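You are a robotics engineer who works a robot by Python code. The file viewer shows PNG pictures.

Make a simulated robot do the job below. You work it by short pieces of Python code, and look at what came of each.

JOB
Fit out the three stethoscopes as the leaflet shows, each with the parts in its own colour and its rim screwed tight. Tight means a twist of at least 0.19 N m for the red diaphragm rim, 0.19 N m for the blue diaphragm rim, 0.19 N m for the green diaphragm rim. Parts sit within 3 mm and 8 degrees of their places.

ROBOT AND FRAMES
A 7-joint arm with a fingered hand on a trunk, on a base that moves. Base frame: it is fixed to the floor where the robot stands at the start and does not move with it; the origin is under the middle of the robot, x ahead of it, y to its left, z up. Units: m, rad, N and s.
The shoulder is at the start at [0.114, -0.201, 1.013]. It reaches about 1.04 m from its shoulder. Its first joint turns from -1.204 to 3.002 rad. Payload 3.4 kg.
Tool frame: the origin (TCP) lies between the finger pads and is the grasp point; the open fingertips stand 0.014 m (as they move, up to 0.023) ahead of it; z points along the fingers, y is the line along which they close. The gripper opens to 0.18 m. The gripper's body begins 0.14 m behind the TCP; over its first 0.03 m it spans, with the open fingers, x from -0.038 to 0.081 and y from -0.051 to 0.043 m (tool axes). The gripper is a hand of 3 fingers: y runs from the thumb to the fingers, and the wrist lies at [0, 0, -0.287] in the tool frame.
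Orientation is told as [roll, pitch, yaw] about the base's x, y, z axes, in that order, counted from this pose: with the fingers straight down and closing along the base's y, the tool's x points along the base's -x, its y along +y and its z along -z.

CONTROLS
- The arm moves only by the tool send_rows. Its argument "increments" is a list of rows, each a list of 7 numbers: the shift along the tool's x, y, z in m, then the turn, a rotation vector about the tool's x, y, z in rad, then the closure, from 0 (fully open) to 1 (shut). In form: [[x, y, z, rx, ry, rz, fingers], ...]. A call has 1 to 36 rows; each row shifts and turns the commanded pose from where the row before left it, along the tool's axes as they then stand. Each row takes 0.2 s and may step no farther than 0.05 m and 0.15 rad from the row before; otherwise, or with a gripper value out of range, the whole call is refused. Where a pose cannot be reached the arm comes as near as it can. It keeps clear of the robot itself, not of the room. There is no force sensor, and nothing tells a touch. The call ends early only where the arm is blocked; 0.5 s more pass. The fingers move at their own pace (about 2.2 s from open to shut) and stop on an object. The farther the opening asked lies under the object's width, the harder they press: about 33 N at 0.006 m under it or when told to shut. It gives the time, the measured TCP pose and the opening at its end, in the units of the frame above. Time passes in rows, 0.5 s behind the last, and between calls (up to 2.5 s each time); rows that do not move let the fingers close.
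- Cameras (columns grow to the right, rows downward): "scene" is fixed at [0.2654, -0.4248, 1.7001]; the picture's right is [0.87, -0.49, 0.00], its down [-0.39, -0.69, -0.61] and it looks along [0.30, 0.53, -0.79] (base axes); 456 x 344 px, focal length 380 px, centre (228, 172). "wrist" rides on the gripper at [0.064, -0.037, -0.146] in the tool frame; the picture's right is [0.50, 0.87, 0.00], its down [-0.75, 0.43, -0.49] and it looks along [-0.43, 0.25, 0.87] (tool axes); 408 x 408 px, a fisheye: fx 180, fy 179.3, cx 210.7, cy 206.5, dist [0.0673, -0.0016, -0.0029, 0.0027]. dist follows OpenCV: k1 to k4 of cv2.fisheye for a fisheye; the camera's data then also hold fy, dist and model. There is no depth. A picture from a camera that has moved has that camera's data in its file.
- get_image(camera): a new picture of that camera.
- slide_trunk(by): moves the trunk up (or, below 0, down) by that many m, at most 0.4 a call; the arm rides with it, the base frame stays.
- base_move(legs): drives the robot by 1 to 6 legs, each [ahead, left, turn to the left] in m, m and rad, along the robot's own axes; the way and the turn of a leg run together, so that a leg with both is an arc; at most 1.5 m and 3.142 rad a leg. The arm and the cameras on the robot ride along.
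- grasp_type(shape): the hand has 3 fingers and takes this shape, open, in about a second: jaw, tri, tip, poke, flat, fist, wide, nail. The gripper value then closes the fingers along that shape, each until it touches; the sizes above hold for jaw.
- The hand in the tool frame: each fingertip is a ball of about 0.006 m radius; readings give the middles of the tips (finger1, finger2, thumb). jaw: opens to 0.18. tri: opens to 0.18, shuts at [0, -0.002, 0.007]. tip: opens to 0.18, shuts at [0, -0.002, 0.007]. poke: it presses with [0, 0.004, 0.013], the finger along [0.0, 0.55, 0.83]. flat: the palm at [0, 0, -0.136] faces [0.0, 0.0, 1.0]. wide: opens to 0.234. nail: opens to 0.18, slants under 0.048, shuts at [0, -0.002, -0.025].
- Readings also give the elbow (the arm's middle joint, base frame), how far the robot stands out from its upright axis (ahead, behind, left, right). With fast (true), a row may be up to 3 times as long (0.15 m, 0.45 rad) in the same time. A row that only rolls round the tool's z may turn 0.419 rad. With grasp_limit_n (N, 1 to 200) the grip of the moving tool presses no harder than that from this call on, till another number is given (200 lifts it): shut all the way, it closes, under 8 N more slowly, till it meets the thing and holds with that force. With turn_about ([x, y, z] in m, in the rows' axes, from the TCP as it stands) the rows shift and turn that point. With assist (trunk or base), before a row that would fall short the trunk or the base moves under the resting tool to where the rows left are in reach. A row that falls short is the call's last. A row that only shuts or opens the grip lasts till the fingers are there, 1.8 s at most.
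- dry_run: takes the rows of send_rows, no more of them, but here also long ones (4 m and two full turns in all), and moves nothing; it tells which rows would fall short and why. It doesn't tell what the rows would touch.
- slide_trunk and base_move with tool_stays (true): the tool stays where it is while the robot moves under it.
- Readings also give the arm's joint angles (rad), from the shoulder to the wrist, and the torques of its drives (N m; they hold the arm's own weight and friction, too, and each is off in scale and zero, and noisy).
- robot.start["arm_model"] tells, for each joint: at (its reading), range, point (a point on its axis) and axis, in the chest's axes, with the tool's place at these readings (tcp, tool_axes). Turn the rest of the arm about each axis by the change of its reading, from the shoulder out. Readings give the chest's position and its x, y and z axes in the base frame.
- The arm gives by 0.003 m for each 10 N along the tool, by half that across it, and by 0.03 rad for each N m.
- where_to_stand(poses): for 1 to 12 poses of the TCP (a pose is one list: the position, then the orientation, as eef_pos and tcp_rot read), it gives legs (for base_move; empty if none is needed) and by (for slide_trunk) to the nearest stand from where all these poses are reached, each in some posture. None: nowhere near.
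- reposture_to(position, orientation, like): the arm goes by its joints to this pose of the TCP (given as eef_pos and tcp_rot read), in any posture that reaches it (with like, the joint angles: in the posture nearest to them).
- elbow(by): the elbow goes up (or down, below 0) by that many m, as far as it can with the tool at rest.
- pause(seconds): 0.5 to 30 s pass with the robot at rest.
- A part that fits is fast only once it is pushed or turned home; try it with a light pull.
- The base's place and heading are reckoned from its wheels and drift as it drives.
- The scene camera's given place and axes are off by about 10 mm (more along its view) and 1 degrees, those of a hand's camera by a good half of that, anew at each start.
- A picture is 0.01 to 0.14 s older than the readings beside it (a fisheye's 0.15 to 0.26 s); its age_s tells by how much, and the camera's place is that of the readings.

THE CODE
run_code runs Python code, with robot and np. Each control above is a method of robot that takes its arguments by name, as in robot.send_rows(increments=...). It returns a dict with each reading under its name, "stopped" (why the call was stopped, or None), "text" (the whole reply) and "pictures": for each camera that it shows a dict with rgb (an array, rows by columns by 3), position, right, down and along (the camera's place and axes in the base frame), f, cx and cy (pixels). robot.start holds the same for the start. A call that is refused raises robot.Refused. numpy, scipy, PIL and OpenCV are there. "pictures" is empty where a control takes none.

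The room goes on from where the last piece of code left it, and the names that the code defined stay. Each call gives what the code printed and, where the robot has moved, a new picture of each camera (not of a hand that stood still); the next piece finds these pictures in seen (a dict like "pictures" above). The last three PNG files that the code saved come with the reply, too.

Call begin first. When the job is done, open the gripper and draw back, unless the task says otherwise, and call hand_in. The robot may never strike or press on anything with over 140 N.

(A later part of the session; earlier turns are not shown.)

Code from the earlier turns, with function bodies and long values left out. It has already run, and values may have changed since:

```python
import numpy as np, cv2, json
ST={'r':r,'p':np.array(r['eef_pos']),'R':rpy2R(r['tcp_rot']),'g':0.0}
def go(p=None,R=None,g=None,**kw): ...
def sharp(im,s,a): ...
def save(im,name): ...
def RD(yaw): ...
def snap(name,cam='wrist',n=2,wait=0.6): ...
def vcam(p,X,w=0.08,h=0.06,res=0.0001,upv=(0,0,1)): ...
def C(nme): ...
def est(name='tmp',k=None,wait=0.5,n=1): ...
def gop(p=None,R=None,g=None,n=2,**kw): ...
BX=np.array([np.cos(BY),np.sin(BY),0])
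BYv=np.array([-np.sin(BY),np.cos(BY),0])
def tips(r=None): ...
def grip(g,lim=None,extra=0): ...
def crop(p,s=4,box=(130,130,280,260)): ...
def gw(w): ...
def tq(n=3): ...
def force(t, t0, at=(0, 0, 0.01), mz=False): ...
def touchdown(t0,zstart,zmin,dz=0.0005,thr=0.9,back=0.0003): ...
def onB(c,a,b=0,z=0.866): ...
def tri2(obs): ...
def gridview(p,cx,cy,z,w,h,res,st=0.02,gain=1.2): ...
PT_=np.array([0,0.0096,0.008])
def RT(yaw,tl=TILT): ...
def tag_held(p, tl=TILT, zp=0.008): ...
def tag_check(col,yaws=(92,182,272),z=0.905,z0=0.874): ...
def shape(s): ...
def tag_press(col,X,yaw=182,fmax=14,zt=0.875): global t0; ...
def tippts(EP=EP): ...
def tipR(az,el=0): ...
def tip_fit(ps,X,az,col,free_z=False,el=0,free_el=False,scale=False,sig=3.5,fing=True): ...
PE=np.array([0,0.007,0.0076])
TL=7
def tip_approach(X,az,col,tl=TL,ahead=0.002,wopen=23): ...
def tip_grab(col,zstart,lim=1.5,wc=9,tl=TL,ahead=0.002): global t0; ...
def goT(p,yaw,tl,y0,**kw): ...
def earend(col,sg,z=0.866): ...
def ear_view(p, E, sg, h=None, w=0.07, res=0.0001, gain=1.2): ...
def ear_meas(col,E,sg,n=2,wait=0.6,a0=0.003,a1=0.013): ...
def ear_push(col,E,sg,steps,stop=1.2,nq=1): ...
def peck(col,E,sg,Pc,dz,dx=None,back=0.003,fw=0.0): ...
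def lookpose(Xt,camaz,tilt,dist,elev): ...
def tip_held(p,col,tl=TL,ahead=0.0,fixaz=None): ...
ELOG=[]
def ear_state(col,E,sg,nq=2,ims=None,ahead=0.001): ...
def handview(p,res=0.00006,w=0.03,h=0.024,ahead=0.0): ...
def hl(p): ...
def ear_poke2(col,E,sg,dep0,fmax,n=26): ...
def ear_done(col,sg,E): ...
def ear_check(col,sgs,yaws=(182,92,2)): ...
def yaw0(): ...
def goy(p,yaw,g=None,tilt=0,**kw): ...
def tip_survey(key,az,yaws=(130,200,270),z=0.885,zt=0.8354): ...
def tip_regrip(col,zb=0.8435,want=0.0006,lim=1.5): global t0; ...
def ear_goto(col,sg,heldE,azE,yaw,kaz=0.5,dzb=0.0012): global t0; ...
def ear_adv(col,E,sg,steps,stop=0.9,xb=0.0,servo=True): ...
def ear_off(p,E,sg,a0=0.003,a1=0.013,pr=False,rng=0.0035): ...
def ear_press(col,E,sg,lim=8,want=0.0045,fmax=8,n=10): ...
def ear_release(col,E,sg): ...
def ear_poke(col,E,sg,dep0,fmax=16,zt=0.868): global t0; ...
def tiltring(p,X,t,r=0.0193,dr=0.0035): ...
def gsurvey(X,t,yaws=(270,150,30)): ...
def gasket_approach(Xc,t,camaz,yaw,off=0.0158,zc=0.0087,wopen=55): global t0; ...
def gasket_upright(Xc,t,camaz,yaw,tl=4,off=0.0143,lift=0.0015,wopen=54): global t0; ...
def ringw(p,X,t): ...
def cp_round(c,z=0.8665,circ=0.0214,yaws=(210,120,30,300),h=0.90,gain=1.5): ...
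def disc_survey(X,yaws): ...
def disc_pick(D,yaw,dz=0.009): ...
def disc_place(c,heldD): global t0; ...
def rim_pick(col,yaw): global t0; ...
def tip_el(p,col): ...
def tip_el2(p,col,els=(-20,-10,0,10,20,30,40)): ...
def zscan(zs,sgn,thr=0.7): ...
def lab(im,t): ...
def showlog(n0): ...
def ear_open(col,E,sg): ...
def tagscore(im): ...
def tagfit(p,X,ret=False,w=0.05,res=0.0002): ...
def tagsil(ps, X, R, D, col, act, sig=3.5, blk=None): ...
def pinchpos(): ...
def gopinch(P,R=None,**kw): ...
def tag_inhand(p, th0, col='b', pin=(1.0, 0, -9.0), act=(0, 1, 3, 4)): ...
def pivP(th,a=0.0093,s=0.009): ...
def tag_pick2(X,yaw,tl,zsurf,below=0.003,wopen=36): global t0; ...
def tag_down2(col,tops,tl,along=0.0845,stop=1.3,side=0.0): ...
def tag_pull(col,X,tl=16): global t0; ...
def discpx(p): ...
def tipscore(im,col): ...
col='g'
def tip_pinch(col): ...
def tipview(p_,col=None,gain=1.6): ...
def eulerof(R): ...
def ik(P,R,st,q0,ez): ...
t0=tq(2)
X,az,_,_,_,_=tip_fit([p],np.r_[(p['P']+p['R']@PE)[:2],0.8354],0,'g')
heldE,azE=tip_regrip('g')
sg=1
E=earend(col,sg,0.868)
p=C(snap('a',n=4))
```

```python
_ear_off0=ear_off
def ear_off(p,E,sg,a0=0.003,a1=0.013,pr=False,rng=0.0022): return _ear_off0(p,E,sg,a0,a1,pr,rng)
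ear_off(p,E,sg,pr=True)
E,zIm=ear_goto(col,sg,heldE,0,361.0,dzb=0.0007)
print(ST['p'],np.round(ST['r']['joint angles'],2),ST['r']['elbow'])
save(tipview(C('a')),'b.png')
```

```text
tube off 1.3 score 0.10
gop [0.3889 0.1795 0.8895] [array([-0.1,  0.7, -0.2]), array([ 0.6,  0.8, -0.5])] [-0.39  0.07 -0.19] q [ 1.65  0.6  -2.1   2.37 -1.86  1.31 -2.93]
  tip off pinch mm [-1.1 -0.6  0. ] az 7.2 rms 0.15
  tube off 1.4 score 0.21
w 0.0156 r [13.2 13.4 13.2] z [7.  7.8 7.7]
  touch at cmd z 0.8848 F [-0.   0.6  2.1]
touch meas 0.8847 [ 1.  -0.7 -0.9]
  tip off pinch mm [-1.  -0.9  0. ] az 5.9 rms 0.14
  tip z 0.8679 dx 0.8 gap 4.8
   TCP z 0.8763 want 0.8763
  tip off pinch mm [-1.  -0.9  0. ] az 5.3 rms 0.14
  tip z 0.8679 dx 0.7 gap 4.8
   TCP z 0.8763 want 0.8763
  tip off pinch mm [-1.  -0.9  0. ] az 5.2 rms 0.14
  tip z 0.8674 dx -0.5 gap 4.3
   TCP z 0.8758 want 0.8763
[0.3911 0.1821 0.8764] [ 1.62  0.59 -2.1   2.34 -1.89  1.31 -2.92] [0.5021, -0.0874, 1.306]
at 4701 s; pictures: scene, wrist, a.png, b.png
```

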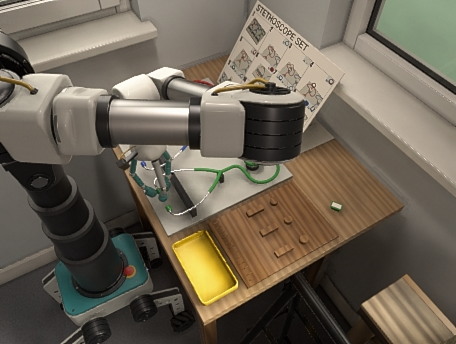

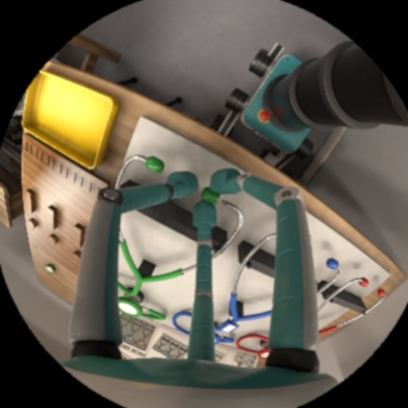

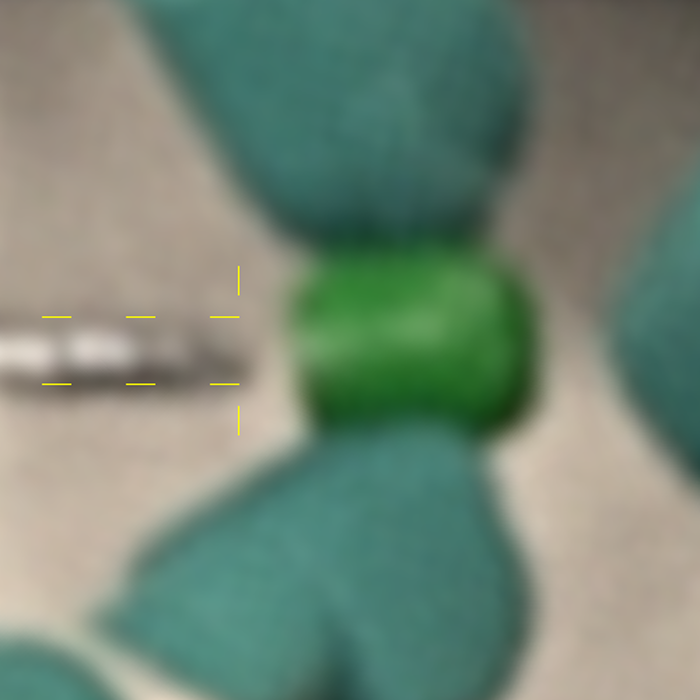

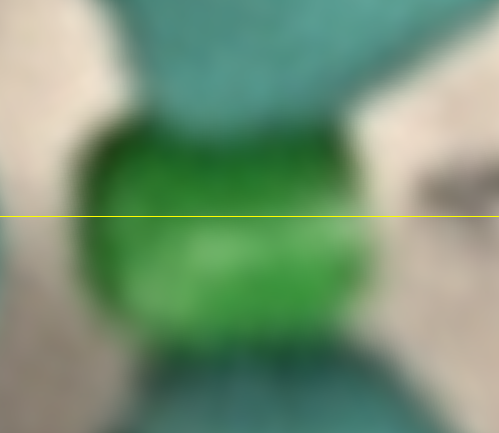

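```python
go(ST['p']-BX*0.0004,quiet=True);n0=len(ELOG)
F,dep=ear_adv(col,E,sg,[0.0012,0.001]+[0.0008]*9)
showlog(n0)
```

```text
#162 depth meas -5.0 cmd -3.5 dx -0.1 z 0.8667 Fax 0.1 Fx -0.1 Fz -0.3 in hand [-1.  -0.9] az 4.5 w 15.5
#163 depth meas -2.1 cmd -2.4 dx -0.3 z 0.8676 Fax 0.1 Fx 0.1 Fz 0.2 in hand [-1.  -0.9] az 4.2 w 15.5
#164 depth meas -1.8 cmd -1.6 dx -0.2 z 0.8679 Fax 0.1 Fx 0.0 Fz 0.2 in hand [-1. -1.] az 5.0 w 15.5
#165 depth meas -1.2 cmd -0.9 dx -0.1 z 0.8677 Fax 0.4 Fx -0.0 Fz -0.0 in hand [-1.1 -1. ] az -1.0 w 15.5
#166 depth meas -1.2 cmd -0.5 dx -0.0 z 0.8680 Fax 0.8 Fx 0.1 Fz -0.0 in hand [-1.4 -1. ] az -2.2 w 15.5
#167 depth meas -1.2 cmd -0.0 dx 0.0 z 0.8680 Fax 1.0 Fx 0.1 Fz -0.3 in hand [-1.8 -1.1] az -2.3 w 15.5
at 4713 s; pictures: scene, wrist, a.png
```

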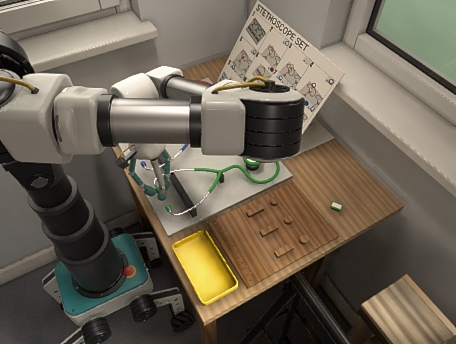

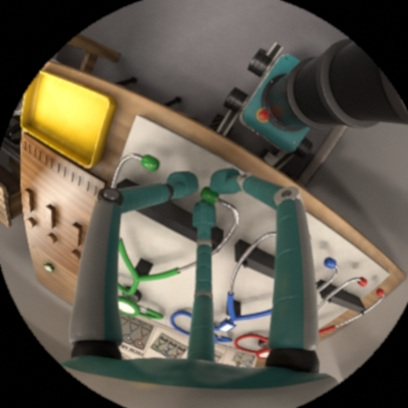

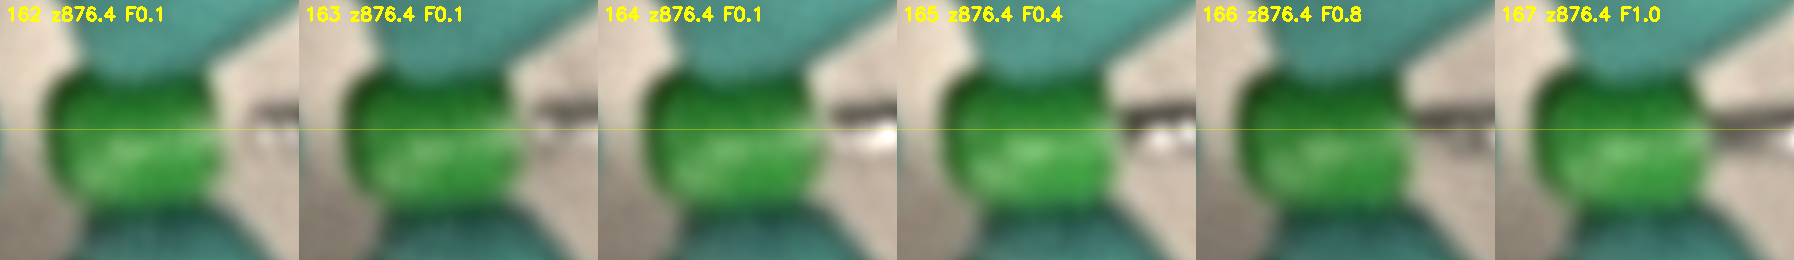

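```python
n0=len(ELOG)
go(ST['p']-BX*0.0005,quiet=True,step=0.002);ear_state(col,E,sg,nq=1,ahead=0.002)
grip(gw(8),4);ear_state(col,E,sg,nq=1,ahead=0.002)
for i in range(2):
    go(ST['p']+sg*BYv*0.001,quiet=True,step=0.002,tol=0.014);ear_state(col,E,sg,nq=2,ahead=0.003)
showlog(n0-1)
```

```text
#168 depth meas -1.2 cmd -0.0 dx 0.1 z 0.8680 Fax 1.0 Fx 0.0 Fz -0.1 in hand [-1.8 -1.1] az -1.6 w 15.5
#169 depth meas -1.8 cmd -1.0 dx 0.2 z 0.8680 Fax 0.1 Fx -0.0 Fz -0.3 in hand [-2.7 -1.1] az -3.0 w 14.7
#170 depth meas -0.9 cmd -0.2 dx 0.5 z 0.8665 Fax 0.8 Fx -0.1 Fz 0.6 in hand [-2.9 -1.2] az -6.3 w 14.6
#171 depth meas -0.4 cmd 0.6 dx 0.7 z 0.8672 Fax 1.4 Fx 0.3 Fz 0.3 in hand [-3.1 -1.3] az -5.8 w 14.6
at 4720 s; pictures: scene, wrist, a.png
```

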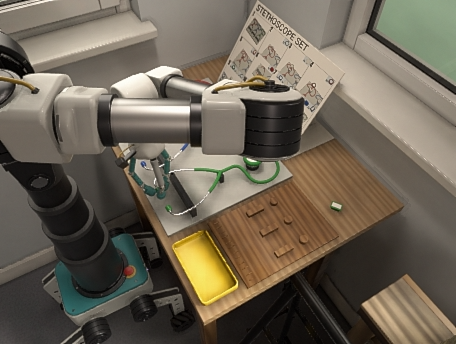

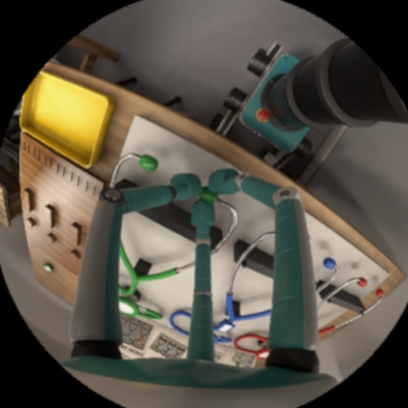

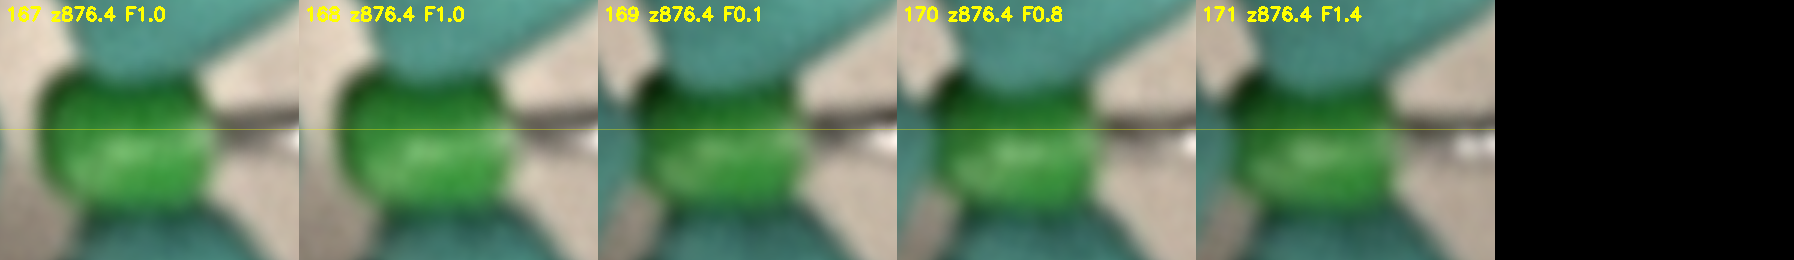

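```python
n0=len(ELOG)
go(ST['p']+sg*BYv*0.001+BX*0.0002,quiet=True,step=0.002,tol=0.014);ear_state(col,E,sg,nq=1,ahead=0.003)
F,dep=ear_press(col,E,sg,want=0.0065,fmax=6.5)
showlog(n0-1)
```

```text
#172 depth meas 0.5 cmd 1.7 dx -0.1 z 0.8682 Fax 1.8 Fx -0.6 Fz -0.5 in hand [-3.1 -1. ] az -6.3 w 15.6
#173 depth meas 0.5 cmd 1.8 dx 0.1 z 0.8684 Fax 2.2 Fx -0.5 Fz 0.4 in hand [-3.  -0.9] az -10.2 w 13.5
#174 depth meas 0.6 cmd 2.7 dx -0.0 z 0.8686 Fax 2.7 Fx -0.3 Fz -0.9 in hand [-3.1 -1.1] az -10.5 w 13.5
#175 depth meas 1.9 cmd 3.3 dx 0.7 z 0.8674 Fax 3.5 Fx -0.3 Fz 0.6 in hand [-3.4 -1.4] az -7.7 w 13.5
#176 depth meas 2.5 cmd 4.4 dx 0.4 z 0.8671 Fax 4.4 Fx -0.4 Fz 0.7 in hand [-3.4 -1.4] az -11.9 w 13.3
#177 depth meas 2.1 cmd 4.6 dx 0.3 z 0.8675 Fax 6.2 Fx 0.2 Fz 0.8 in hand [-4.2 -1.3] az -6.3 w 13.4
#178 depth meas 2.4 cmd 5.7 dx 0.2 z 0.8675 Fax 6.3 Fx 0.2 Fz 1.2 in hand [-4.1 -1.2] az -10.9 w 13.4
#179 depth meas 3.5 cmd 6.2 dx 0.2 z 0.8682 Fax 7.1 Fx 0.2 Fz 0.6 in hand [-4.5 -0.8] az -4.4 w 13.4
at 4729 s; pictures: scene, wrist, a.png
```

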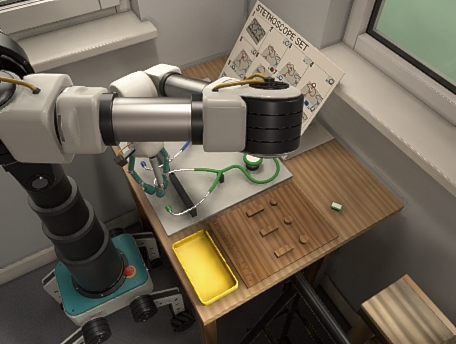

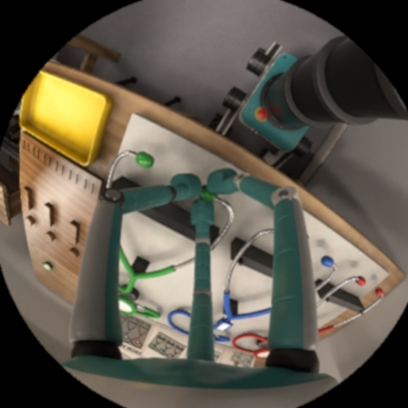

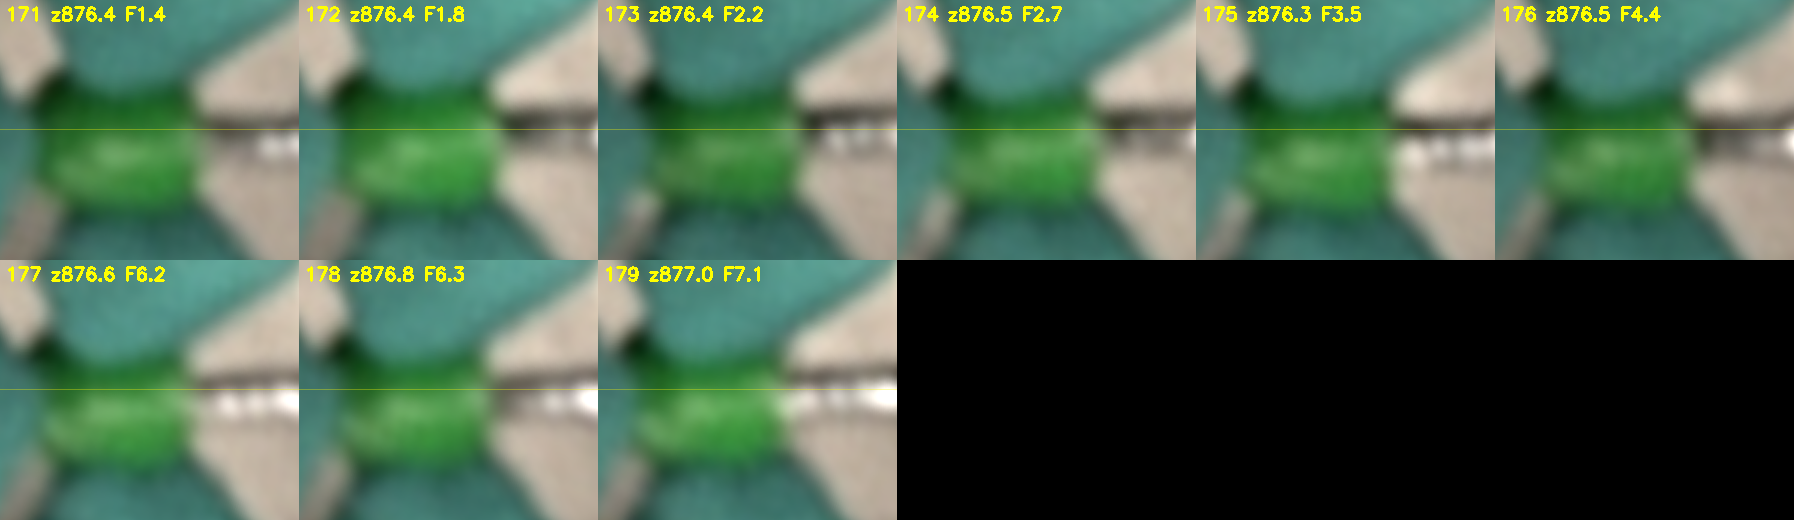

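```python
n0=len(ELOG)
F,dep=ear_press(col,E,sg,lim=9,want=0.006,fmax=11,n=6)
showlog(n0-1)
```

```text
#180 depth meas 3.5 cmd 6.1 dx 0.3 z 0.8683 Fax 7.0 Fx 0.2 Fz 1.1 in hand [-4.6 -0.7] az -4.6 w 13.8
#181 depth meas 4.0 cmd 6.9 dx 0.2 z 0.8687 Fax 8.2 Fx 0.1 Fz 1.6 in hand [-4.8 -0.9] az -2.4 w 13.8
#182 depth meas 3.8 cmd 7.8 dx 0.1 z 0.8685 Fax 8.6 Fx 0.4 Fz 0.3 in hand [-5.  -0.9] az -5.3 w 13.8
#183 depth meas 7.0 cmd 8.9 dx -0.1 z 0.8679 Fax 7.5 Fx 0.5 Fz 1.3 in hand [-4.8 -1.2] az -14.0 w 13.8
at 4733 s; pictures: scene, wrist, a.png
```

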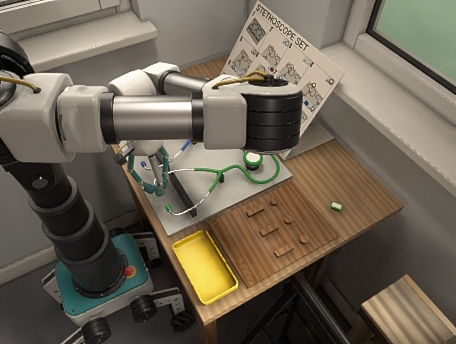

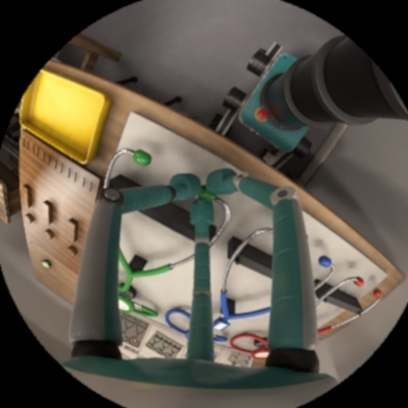

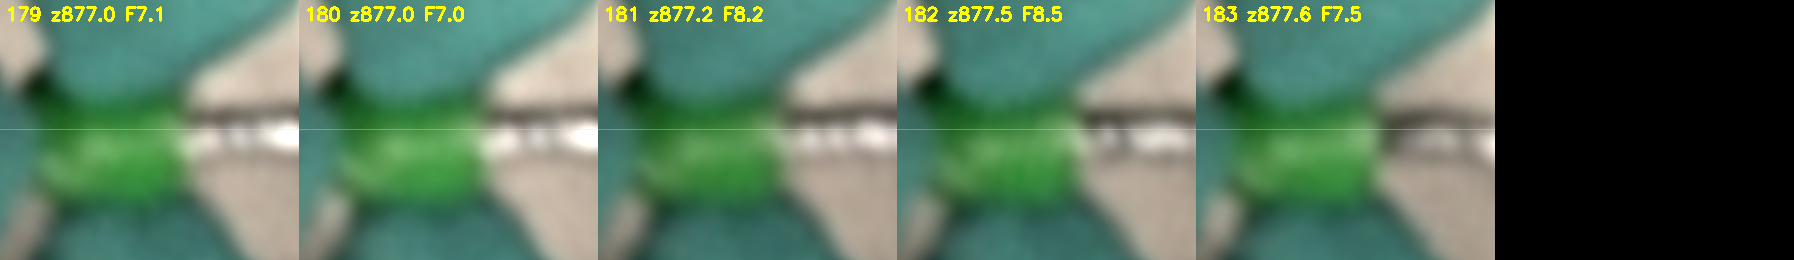

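```python
dep=ear_release(col,E,sg)
print(np.round(ST['r']['joint angles'],2),ST['r']['elbow'])
q,c,el=ik(E-BYv*0.02+[0,0,0.0073],RD(352),ST['r'],np.array(ST['r']['joint angles']),ST['r']['elbow'][2]);print(np.round(q,2))
```

```text
#184 depth meas 6.2 cmd 7.8 dx -0.1 z 0.8685 Fax 4.1 Fx -0.1 Fz 1.6 in hand [-4.  -1.1] az -2.5 w 13.4
#185 depth meas 7.1 cmd 7.0 dx -0.1 z 0.8686 Fax 0.8 Fx -0.6 Fz 1.1 in hand [-2.8 -0.8] az 0.8 w 13.4
#186 depth meas 6.3 cmd 6.9 dx 0.1 z 0.8679 Fax -1.1 Fx 0.0 Fz 1.0 in hand [-1.3 -1.1] az 0.4 w 15.5
#187 depth meas 6.2 cmd 6.8 dx 0.1 z 0.8685 Fax -1.7 Fx -0.2 Fz 0.4 in hand [ 0.  -0.6] az -1.7 w 16.1
[0.3897 0.1982 0.868 ] 94.52906821422884 depth 6.5 dx 0.7
[ 1.61  0.55 -2.09  2.33 -1.89  1.32 -2.9 ] [0.5082, -0.0711, 1.302]
[ 1.62  0.75 -2.11  2.38 -1.94  1.2  -2.88]
at 4741 s; pictures: scene, wrist, b.png
```

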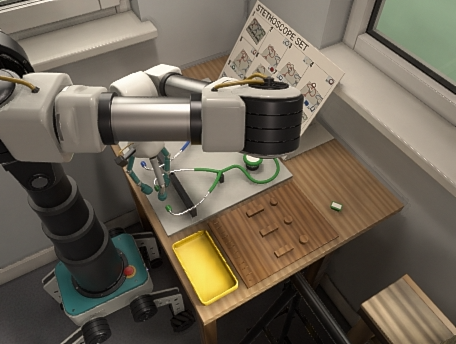

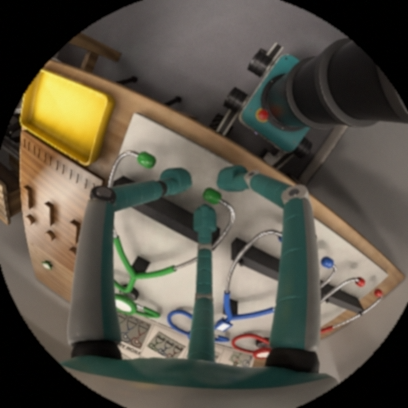

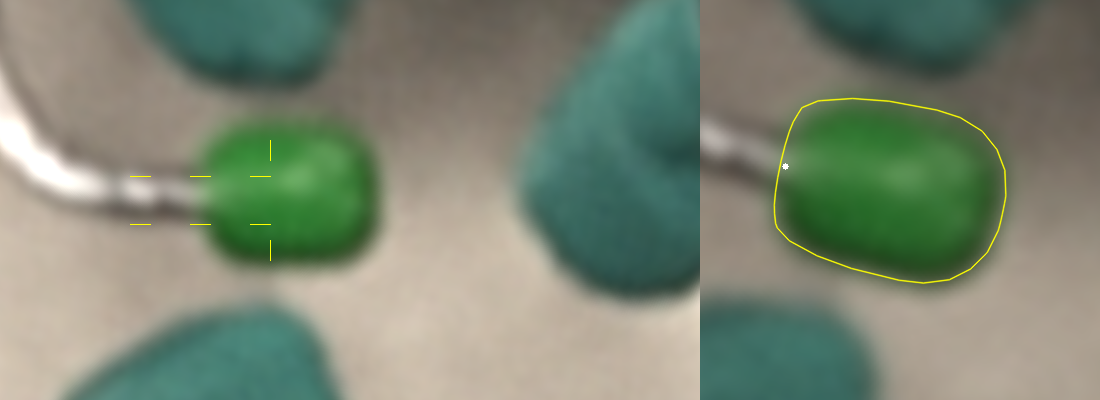

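```python
def ear_poke3(col,E,sg,dep0,yaw,fmax=16,zt=0.868):
    global t0
    R=RD(yaw)
    p=C(snap('a'));X,az,_,ims,_,rm=tip_fit([p],E-sg*BYv*(0.0088-dep0),90*sg+1.76,col);ox=(X-E)@BX*0.6
    go([*ST['p'][:2],0.915],RT(yaw,TL),quiet=True,step=0.008);shape('poke');grip(0,200)
    B=E-sg*BYv*(0.0176-dep0+0.0056+0.003)+BX*ox;B[2]=zt
    go([B[0],B[1],0.90],R,quiet=True);gop([B[0],B[1],zt+0.0073],R,step=0.006,n=3)
    t0=tq(3);ear_poke2(col,E,sg,dep0,fmax);ear_done(col,sg,E)
ear_poke3(col,E,sg,dep,350)
ear_check(col,[-1,1],yaws=(340,272,182,92))
```

```text
gop [0.39   0.1808 0.8753] [array([ 0.7,  0.6, -0.6]), array([0.4, 1.6, 0.6]), array([ 0. , -0.7, -0.3])] [-0.06 -0.07  0.34] q [ 1.59  0.74 -2.08  2.39 -1.95  1.23 -2.82]
TCP mm:F   -18.3:0.1(-0.1,-0.6) -18.3:0.1(-0.1,-0.0) -16.5:0.2(0.2,-0.3) -14.4:0.8(0.0,-2.8) -13.0:2.2(0.1,0.1) -12.6:3.6(-0.1,-0.3) -12.6:4.9(0.3,-1.3) -12.6:7.1(0.0,-0.4) -11.1:7.1(-0.2,-0.5) -10.7:7.6(0.1,-0.9) -10.5:9.1(-0.1,0.6) -10.2:11.0(0.2,-0.2) -10.4:11.6(0.1,-0.4) -10.3:12.9(-0.7,0.2) -8.5:15.0(-0.7,0.3) -9.1:16.8(0.0,-2.1)
g -1 [0.3913 0.1254 0.8665] depth 11.6 dx 0.1 az off 1.1 rms 0.14
g 1 [0.3895 0.201  0.8672] depth 9.3 dx 0.6 az off -1.4 rms 0.17
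at 4791 s; pictures: scene, wrist
```

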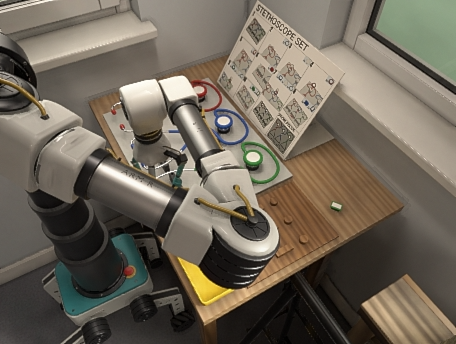

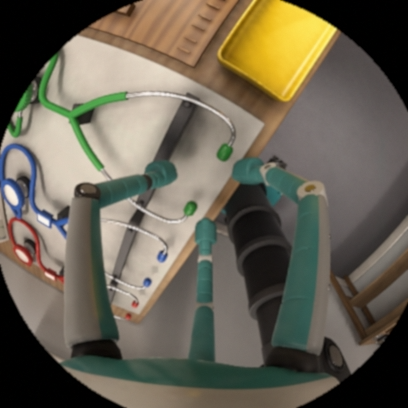

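```python
go([*ST['p'][:2],0.925],quiet=True);goy([0.60,0.05,0.925],90,quiet=True)
r=robot.slide_trunk(by=-0.13,tool_stays=True);ST['r']=r;print(r['stopped'],r['chest position'],r['elbow']);est(k=1)
TAGC='g';T0=np.array([0.797,-0.054,0.8347]);obs=[];ps=[]
goy([T0[0],T0[1],0.90],90,quiet=True);est(k=0.9)
for yaw in (125,-15,35):
    goy([T0[0],T0[1],0.885],yaw,quiet=True)
    p=C(snap('gt%d'%yaw,wait=0.8));X1,az,sz=tagfit(p,T0,True);print(yaw,X1,az,sz);obs.append((p,X1));ps.append(p)
XT=tri2(obs);print(XT)
save(np.hstack([gridview(p_,T0[0],T0[1],0.8347,0.1,0.1,0.00018,st=0.02,gain=1.1) for p_ in ps]),'b.png')
```

```text
None [0.1757, 0.2976, 1.1696] [0.3936, -0.2294, 1.1512]
125 [ 0.7971 -0.0536  0.8347] -55.17052326629744 [0.0129 0.0238]
-15 [ 0.7958 -0.0541  0.8347] -55.64703361441278 [0.0125 0.0232]
35 [ 0.7963 -0.0547  0.8347] -55.35665451105376 [0.0124 0.0232]
[ 0.7966 -0.0538  0.8327]
at 4811 s; pictures: scene, wrist, b.png
```

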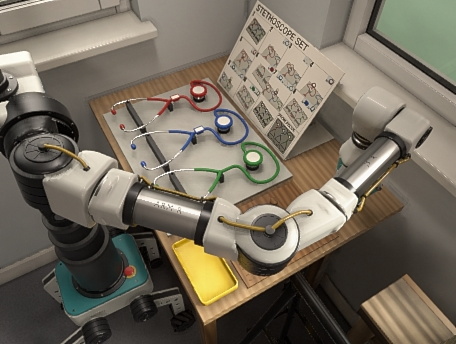

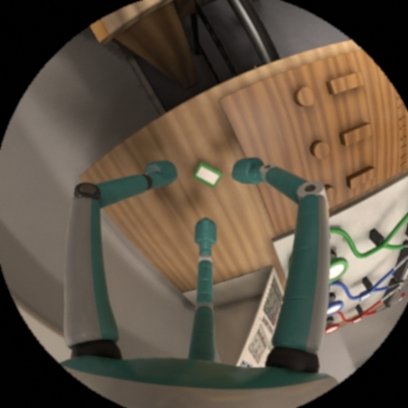

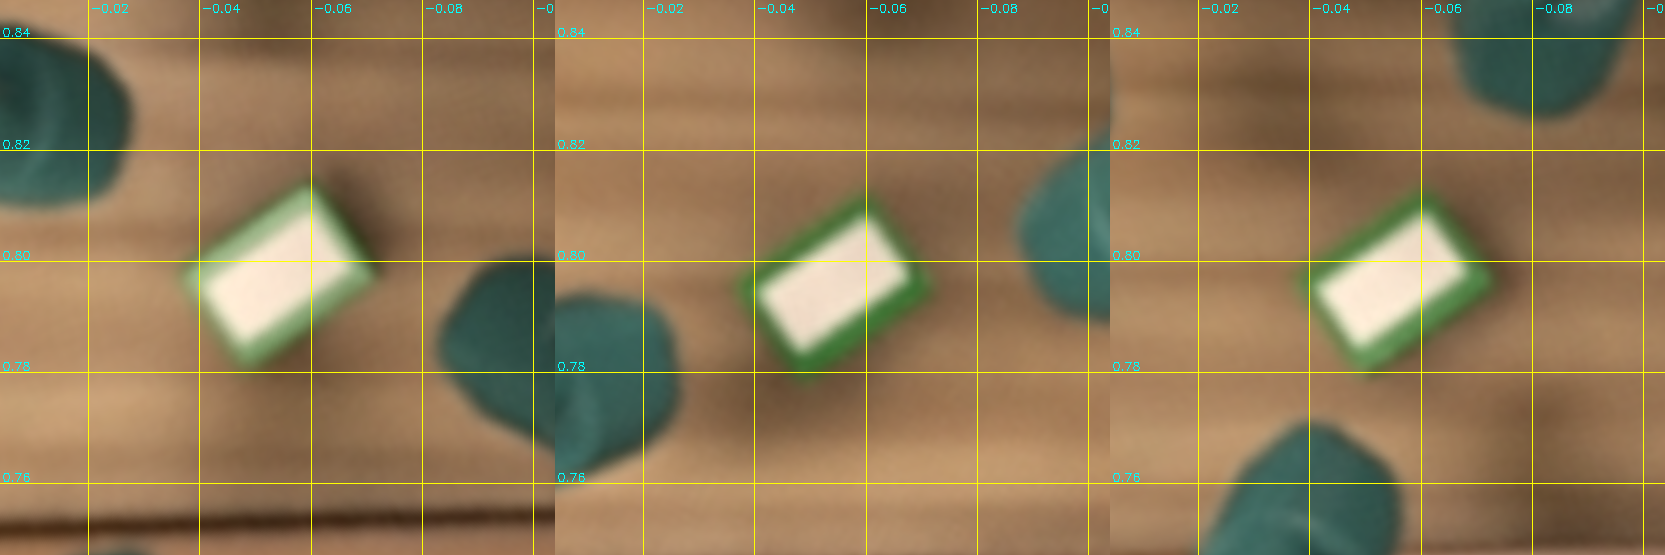

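```python
XT[2]=0.8342
heldT,azT=tag_pick2(XT,90-55.4,14,0.8205,below=0.0034)
P0=ST['p'].copy()
for k in range(3):
    go(P0+[0.01,0.02,0],quiet=True,step=0.012);go(P0+[0.0,-0.01,0.002],quiet=True,step=0.012);go(P0,quiet=True,step=0.012)
    p=C(snap('b'));heldT,azT=tag_held(p,14);print(tips())
```

```text
gop [ 0.8008 -0.0598  0.8548] [array([ 0.7, -0.3,  1.4]), array([-0.1, -0.3,  0.6])] [ 0.2  -0.02 -0.13] q [ 1.52  0.9  -1.37  1.36 -1.92  1.59  1.41]
  rel TCP mm [ -1.7  -0.5 -11.4] z err -0.6
  rel TCP mm [ 0.3 -0.3 -2.7] z err -1.3
  rel TCP mm [0.1 0.6 1.2] z err -1.2
  touch at cmd z 0.8388 F [0.1 0.2 1.6]
[ 0.8001 -0.0592  0.8404] [ 0.4 -0.4  2.4]
  tag off pinch mm [0.6 1.  0. ] az 0.9 size [12.9 23.8]
[ 0.8001 -0.0592  0.8404]
w 0.0238 r [16.2 18.8 16.5] z [7.3 7.7 5.6]
  tag off pinch mm [2.6 2.8 0. ] az 5.1 size [12.7 23.8]
w 0.0234 r [15.8 18.8 16.5] z [7.4 7.7 5.6]
  tag off pinch mm [2.6 2.8 0. ] az 5.0 size [12.7 23.8]
  tag off pinch mm [2.7 2.8 0. ] az 4.9 size [12.7 23.9]
w 0.0234 r [15.8 18.8 16.5] z [7.4 7.7 5.6]
  tag off pinch mm [2.6 2.8 0. ] az 4.9 size [12.7 23.9]
w 0.0234 r [15.8 18.8 16.5] z [7.4 7.7 5.6]
  tag off pinch mm [2.6 2.8 0. ] az 5.1 size [12.7 23.8]
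w 0.0234 r [15.8 18.8 16.5] z [7.4 7.7 5.6]
at 4841 s; pictures: scene, wrist, a.png
```

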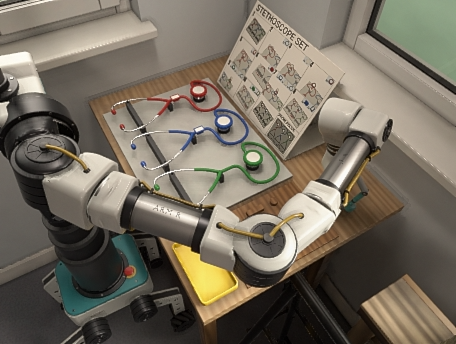

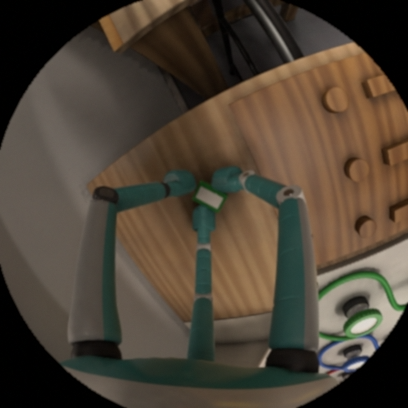

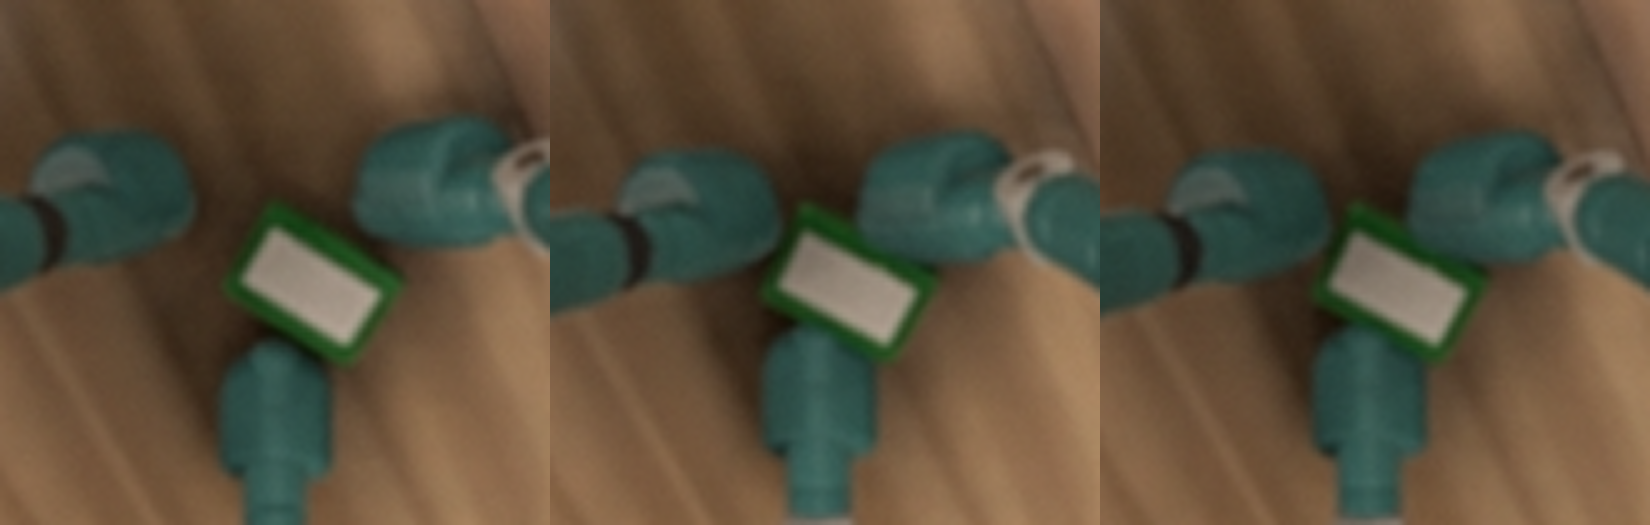

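```python
go([*ST['p'][:2],0.868],quiet=True,step=0.005)
go([0.715,0.0,0.868],RT(62,14),quiet=True,step=0.01,astep=0.05);p=C(snap('b'));heldT,azT=tag_held(p,14,0.007);print(tips())
assert ST['r']['gripper_width']>0.021
go([0.60,0.075,0.870],RT(87,14),quiet=True,step=0.01,astep=0.05);p=C(snap('b'));heldT,azT=tag_held(p,14,0.007);print(tips())
save(crop(p,5,(150,140,260,245)),'a.png')
```

```text
tag off pinch mm [3.2 2.5 0. ] az 4.7 size [12.6 23.7]
w 0.0234 r [15.8 18.8 16.5] z [7.4 7.7 5.6]
  tag off pinch mm [3.2 2.4 0. ] az 4.4 size [13.  24.1]
w 0.0234 r [15.  18.8 16.5] z [6.3 7.7 5.6]
at 4849 s; pictures: scene, wrist, a.png
```

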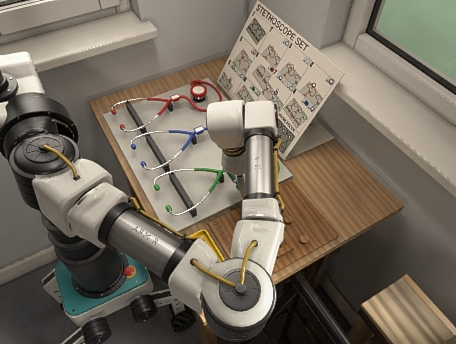

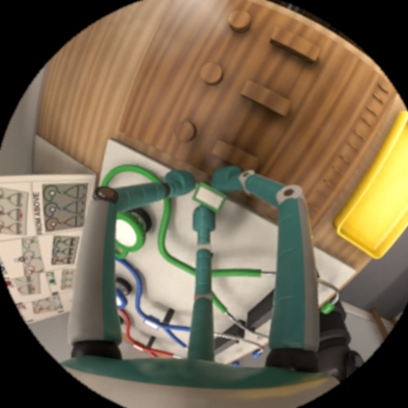

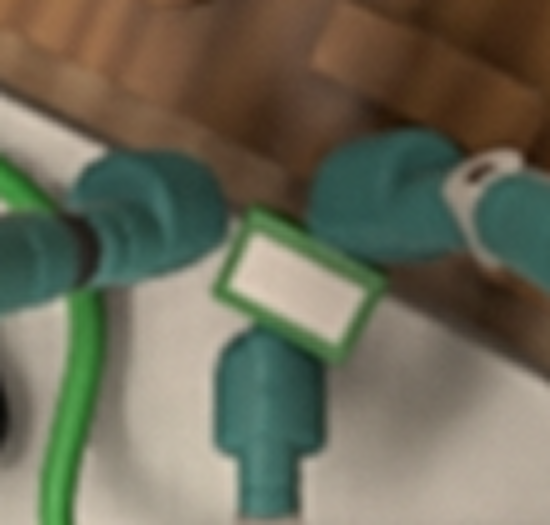

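```python
import inspect
yawP=91.76-azT; RP=RT(yawP,14); offT=RP@heldT; T=onB('g',0.0845,z=0.8905)
print(T,offT,T-offT)
r=go([*ST['p'][:2],(T-offT)[2]+0.002],quiet=True,step=0.006)
print(r['stopped'],r['gripper_width'])
p=C(snap('a'));print(tag_held(p,14))
r=gop(T-offT+[0,0,0.002],RP,step=0.008)
p=C(snap('a'));print(tag_held(p,14),tips(),ST['r']['gripper_width'])
```

```text
[0.584  0.1703 0.8905] [-0.0043  0.0026 -0.0076] [0.5882 0.1676 0.8981]
None 0.0234
  tag off pinch mm [3.  2.9 0. ] az 4.2 size [13.  24.2]
(array([-0.0029,  0.0063,  0.0073]), np.float64(4.223753874535248))
gop [0.5882 0.1676 0.9001] [array([ 0.6,  0.9, -2. ]), array([-0.1,  1.2,  0.9])] [-0.06  0.14 -0.12] q [ 1.56  0.88 -1.36  2.2  -1.79  1.66  1.33]
  tag off pinch mm [3.1 2.9 0. ] az 4.3 size [13.  24.2]
(array([-0.0029,  0.0063,  0.0073]), np.float64(4.254513503332305)) w 0.0234 r [15.  18.8 16.5] z [6.3 7.7 5.6] 0.0234
at 4857 s; pictures: scene, wrist
```

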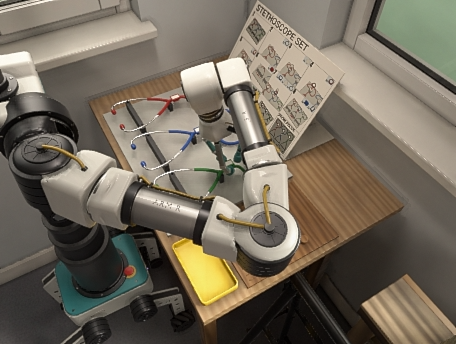

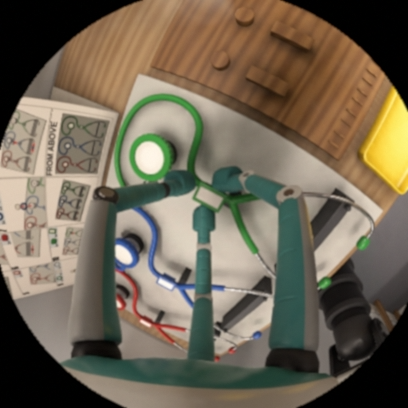

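```python
heldT,azT=tag_held(p,14,0.007); offT=RP@heldT
t0=tq(3)
tag_down2('g',[0.8895,0.8875,0.886,0.8845],14,side=0.0004)
p=C(snap('a'))
save(np.clip(sharp(vcam(p,onB('g',0.0845,z=0.875),0.09,0.07,0.00016),5,0.8)*1.4,0,255),'b.png')
```

```text
tag off pinch mm [3.3 2.5 0. ] az 4.2 size [12.9 24. ]
  tag off pinch mm [3.1 2.9 0. ] az 4.2 size [13.  24.1]
top 0.8895 meas 0.8886 along 83.4 side -0.4 F [-0.1  0.1 -0.1] w 23.4
  tag off pinch mm [3.1 2.9 0. ] az 4.4 size [13.  24.1]
top 0.8875 meas 0.8863 along 83.5 side 0.5 F [ 0.1  0.1 -0.1] w 23.4
  tag off pinch mm [3.1 2.9 0. ] az 4.3 size [13.  24.1]
top 0.8860 meas 0.8848 along 85.0 side -0.3 F [-0.   0.1  0.3] w 23.4
  tag off pinch mm [3.1 2.9 0. ] az 4.1 size [13.  24.1]
top 0.8845 meas 0.8845 along 85.1 side 0.9 F [0.  0.  0.1] w 23.4
at 4865 s; pictures: scene, wrist, b.png
```

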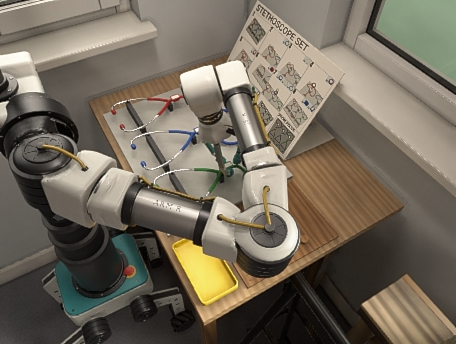

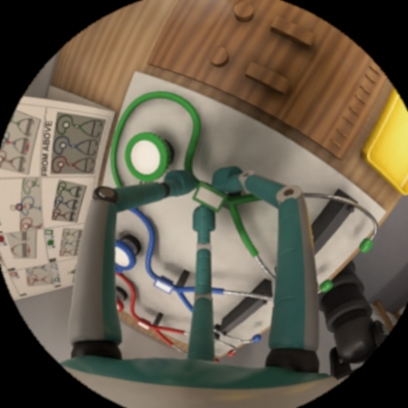

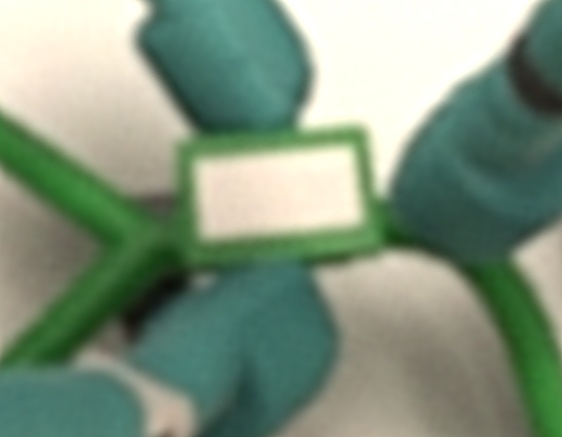

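```python
X1,az,sz=tagfit(p,onB('g',0.0845,z=0.8845),True);print(X1,az,sz, np.degrees(np.arctan2(BX[1],BX[0])))
print(ST['r']['fingertips'])
```

```text
[0.5836 0.1709 0.8845] 1.397889851439885 [0.0129 0.0241] 1.76
[[0.0137, 0.0062, 0.0063], [-0.0165, 0.0091, 0.0077], [-0.0003, -0.0165, 0.0056]]
at 4865 s; pictures: none, as the robot has not moved
```

```python
tag_down2('g',list(np.arange(0.8835,0.8715,-0.001)),14,side=0.0004)
p=C(snap('a'))
save(np.clip(sharp(vcam(p,onB('g',0.0845,z=0.875),0.09,0.07,0.00016),5,0.8)*1.4,0,255),'b.png');print(tips())
```

```text
tag off pinch mm [3.1 2.9 0. ] az 4.2 size [12.9 24.1]
top 0.8835 meas 0.8845 along 85.0 side 0.8 F [0.  0.  0.4] w 23.4
  tag off pinch mm [3.1 3.  0. ] az 4.1 size [13.1 24.1]
top 0.8825 meas 0.8809 along 83.6 side 0.5 F [ 0.   0.5 -0.1] w 23.5
  tag off pinch mm [3.1 3.  0. ] az 3.9 size [13.  24.1]
top 0.8815 meas 0.8809 along 83.6 side 0.5 F [-0.   0.4  0.1] w 23.5
  tag off pinch mm [3.3 3.3 0. ] az 4.8 size [13.3 24.2]
top 0.8805 meas 0.8797 along 84.4 side 0.7 F [0.1 0.9 0.4] w 24.2
  tag off pinch mm [3.2 3.2 0. ] az 4.0 size [13.2 24.2]
top 0.8795 meas 0.8779 along 83.6 side 0.8 F [-0.   0.4  0.4] w 24.2
  tag off pinch mm [3.1 3.2 0. ] az 4.0 size [13.2 24.2]
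top 0.8785 meas 0.8779 along 83.6 side 0.8 F [-0.1  0.4  0.2] w 24.2
  tag off pinch mm [3.2 3.1 0. ] az 3.9 size [13.1 24.1]
top 0.8775 meas 0.8755 along 83.7 side 1.4 F [ 0.   0.  -0.3] w 24.2
  tag off pinch mm [3.1 3.1 0. ] az 4.0 size [13.1 24.1]
top 0.8765 meas 0.8765 along 84.3 side 1.0 F [-0.1  0.2  0.2] w 24.2
  tag off pinch mm [3.2 3.1 0. ] az 3.9 size [13.1 24.1]
top 0.8755 meas 0.8744 along 83.8 side 1.0 F [-0.1  0.2  0.6] w 24.2
  tag off pinch mm [3.2 3.2 0. ] az 4.0 size [13.1 24.2]
top 0.8745 meas 0.8739 along 84.3 side 1.0 F [-0.1  0.3  0.5] w 24.2
  tag off pinch mm [3.  3.9 0. ] az 4.6 size [13.2 24.3]
top 0.8735 meas 0.8727 along 84.1 side 1.4 F [-0.4  0.6  2.5] w 24.1
w 0.0242 r [15.1 20.4 16.5] z [6.1 7.  5.6]
at 4880 s; pictures: scene, wrist, b.png
```

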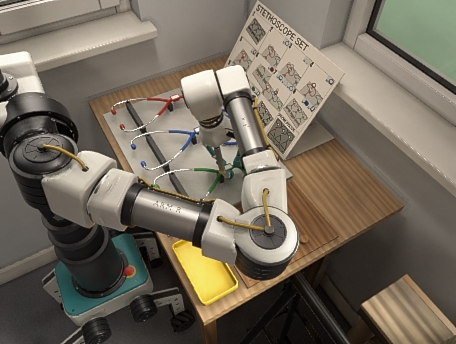

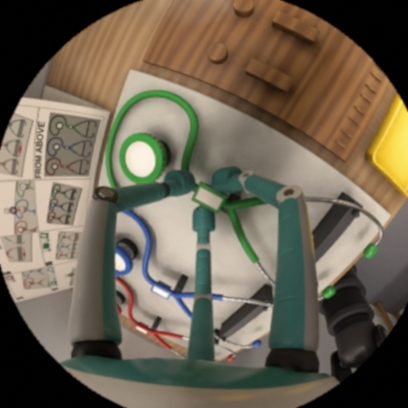

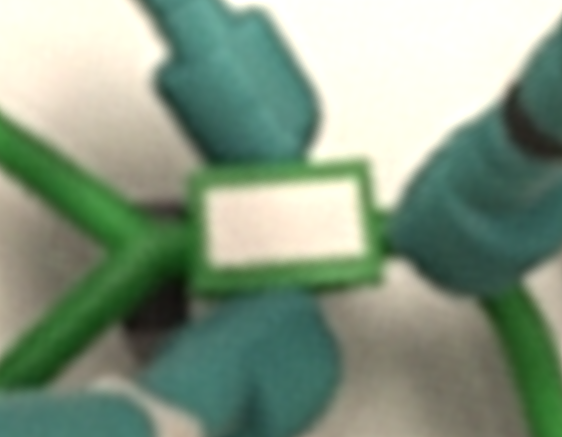

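```python
go(ST['p']+[0,0,0.0007],quiet=True,step=0.002);print(np.round(force(tq(2),t0,at=PT_),1))
grip(gw(36),2);print(tips())
go(ST['p']+[0,0,0.02],quiet=True,step=0.004);grip(gw(60),3)
Xt=tag_check('g',(40,130,220,300))
```

```text
[-0.7  0.1  1.4]
w 0.0350 r [23.8 23.7 25.3] z [8.  7.5 6.5]
  40 az 1.4 [12.9 24. ] [-1.3  0.1  0. ]
  130 az 1.8 [12.9 24.1] [0.  0.5 0. ]
  220 az 2.2 [13.2 24. ] [-0.8  0.9  0. ]
  300 az 0.7 [12.9 23.7] [-0.3  1.5  0. ]
tag top [0.5836 0.1706 0.8752] along 84.8 side 0.3
at 4901 s; pictures: scene, wrist, a.png
```

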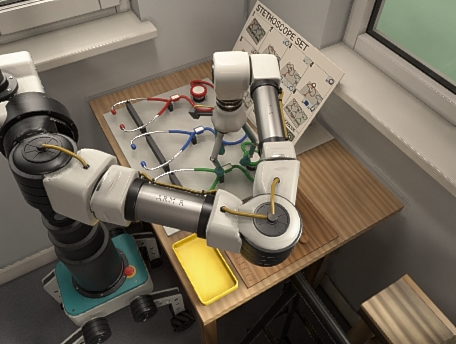

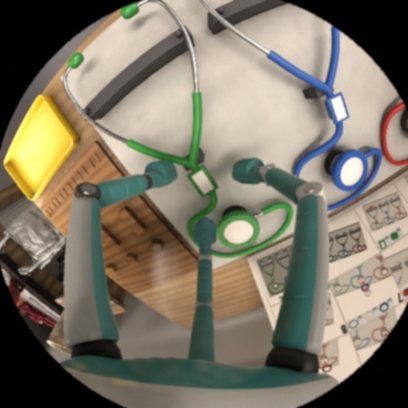

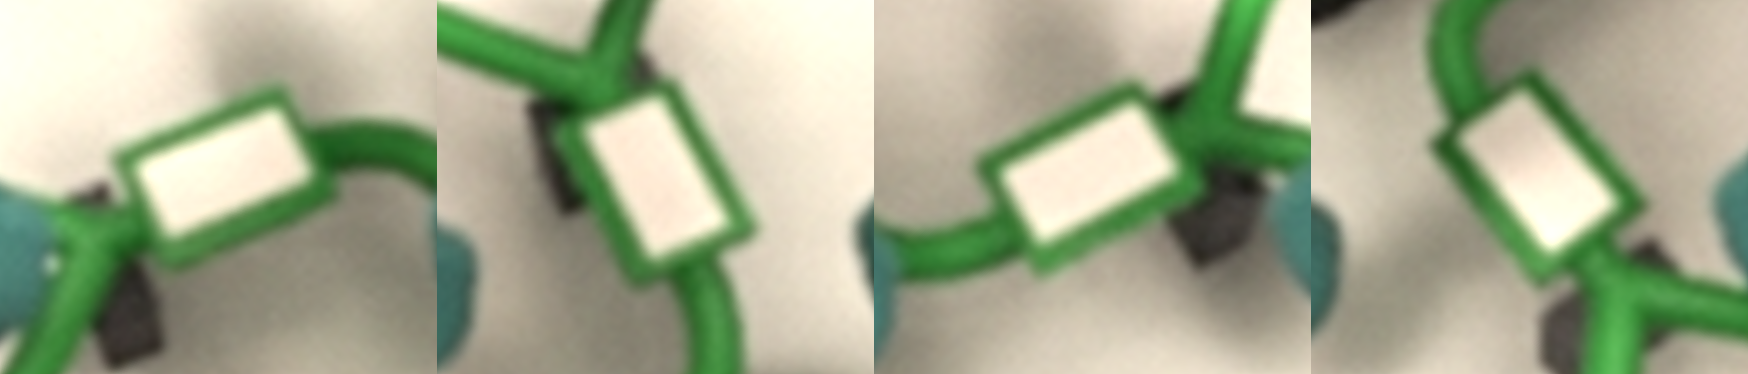

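```python
try:
    tag_press('g',Xt,fmax=12)
except Exception as e:
    print('exc',repr(e))
go([*ST['p'][:2],0.915],quiet=True,step=0.004,tol=0.015)
shape('jaw');grip(gw(60),3)
Xt=tag_check('g',(40,130,220,300))
```

```text
gop [0.5836 0.1706 0.8935] [array([ 1.5, -0.4,  0.5]), array([ 0.3,  0.6, -1. ])] [ 0.05 -0.17 -0.26] q [ 1.54  0.83 -1.36  2.01 -1.61  1.72 -0.44]
off [ -0.1  -0.4 -18.1] [-0.0006, -0.0006, 0.0071]
cmd 0.8915 meas 0.8919 F [-0.1  0.  -0.2] [-0.6 -0.6  7.1]
cmd 0.8908 meas 0.8918 F [-0.1 -0.1 -0. ] [-0.6 -0.6  7.1]
cmd 0.8901 meas 0.8911 F [ 0.   0.2 -0. ] [-0.6 -0.6  7.1]
cmd 0.8894 meas 0.8905 F [0.4 0.3 3.1] [ 0.3 -0.6  6.8]
cmd 0.8887 meas 0.8909 F [-1.   0.1  4.9] [0.4 1.  6.9]
cmd 0.8880 meas 0.8913 F [-1.2 -0.1  7.5] [0.4 1.  6.9]
cmd 0.8873 meas 0.8910 F [-1.3 -0.6  7.6] [0.4 1.  6.9]
cmd 0.8866 meas 0.8909 F [-0.4 -0.6  9.2] [-0.8  0.3  6.3]
cmd 0.8859 meas 0.8913 F [-0.4 -0.8 10.2] [-0.8  0.3  6.3]
cmd 0.8852 meas 0.8914 F [-1.4 -0.4 12.1] [0.  1.  6.7]
  40 az 1.9 [13. 24.] [-0.6  0.1  0. ]
  130 az 1.3 [13.1 24. ] [0.4 0.9 0. ]
  220 az 1.9 [12.9 23.9] [0.3 0.5 0. ]
  300 az 1.4 [12.8 23.7] [-0.4  0.9  0. ]
tag top [0.5841 0.1705 0.8751] along 84.4 side 0.2
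at 4946 s; pictures: scene, wrist, a.png
```

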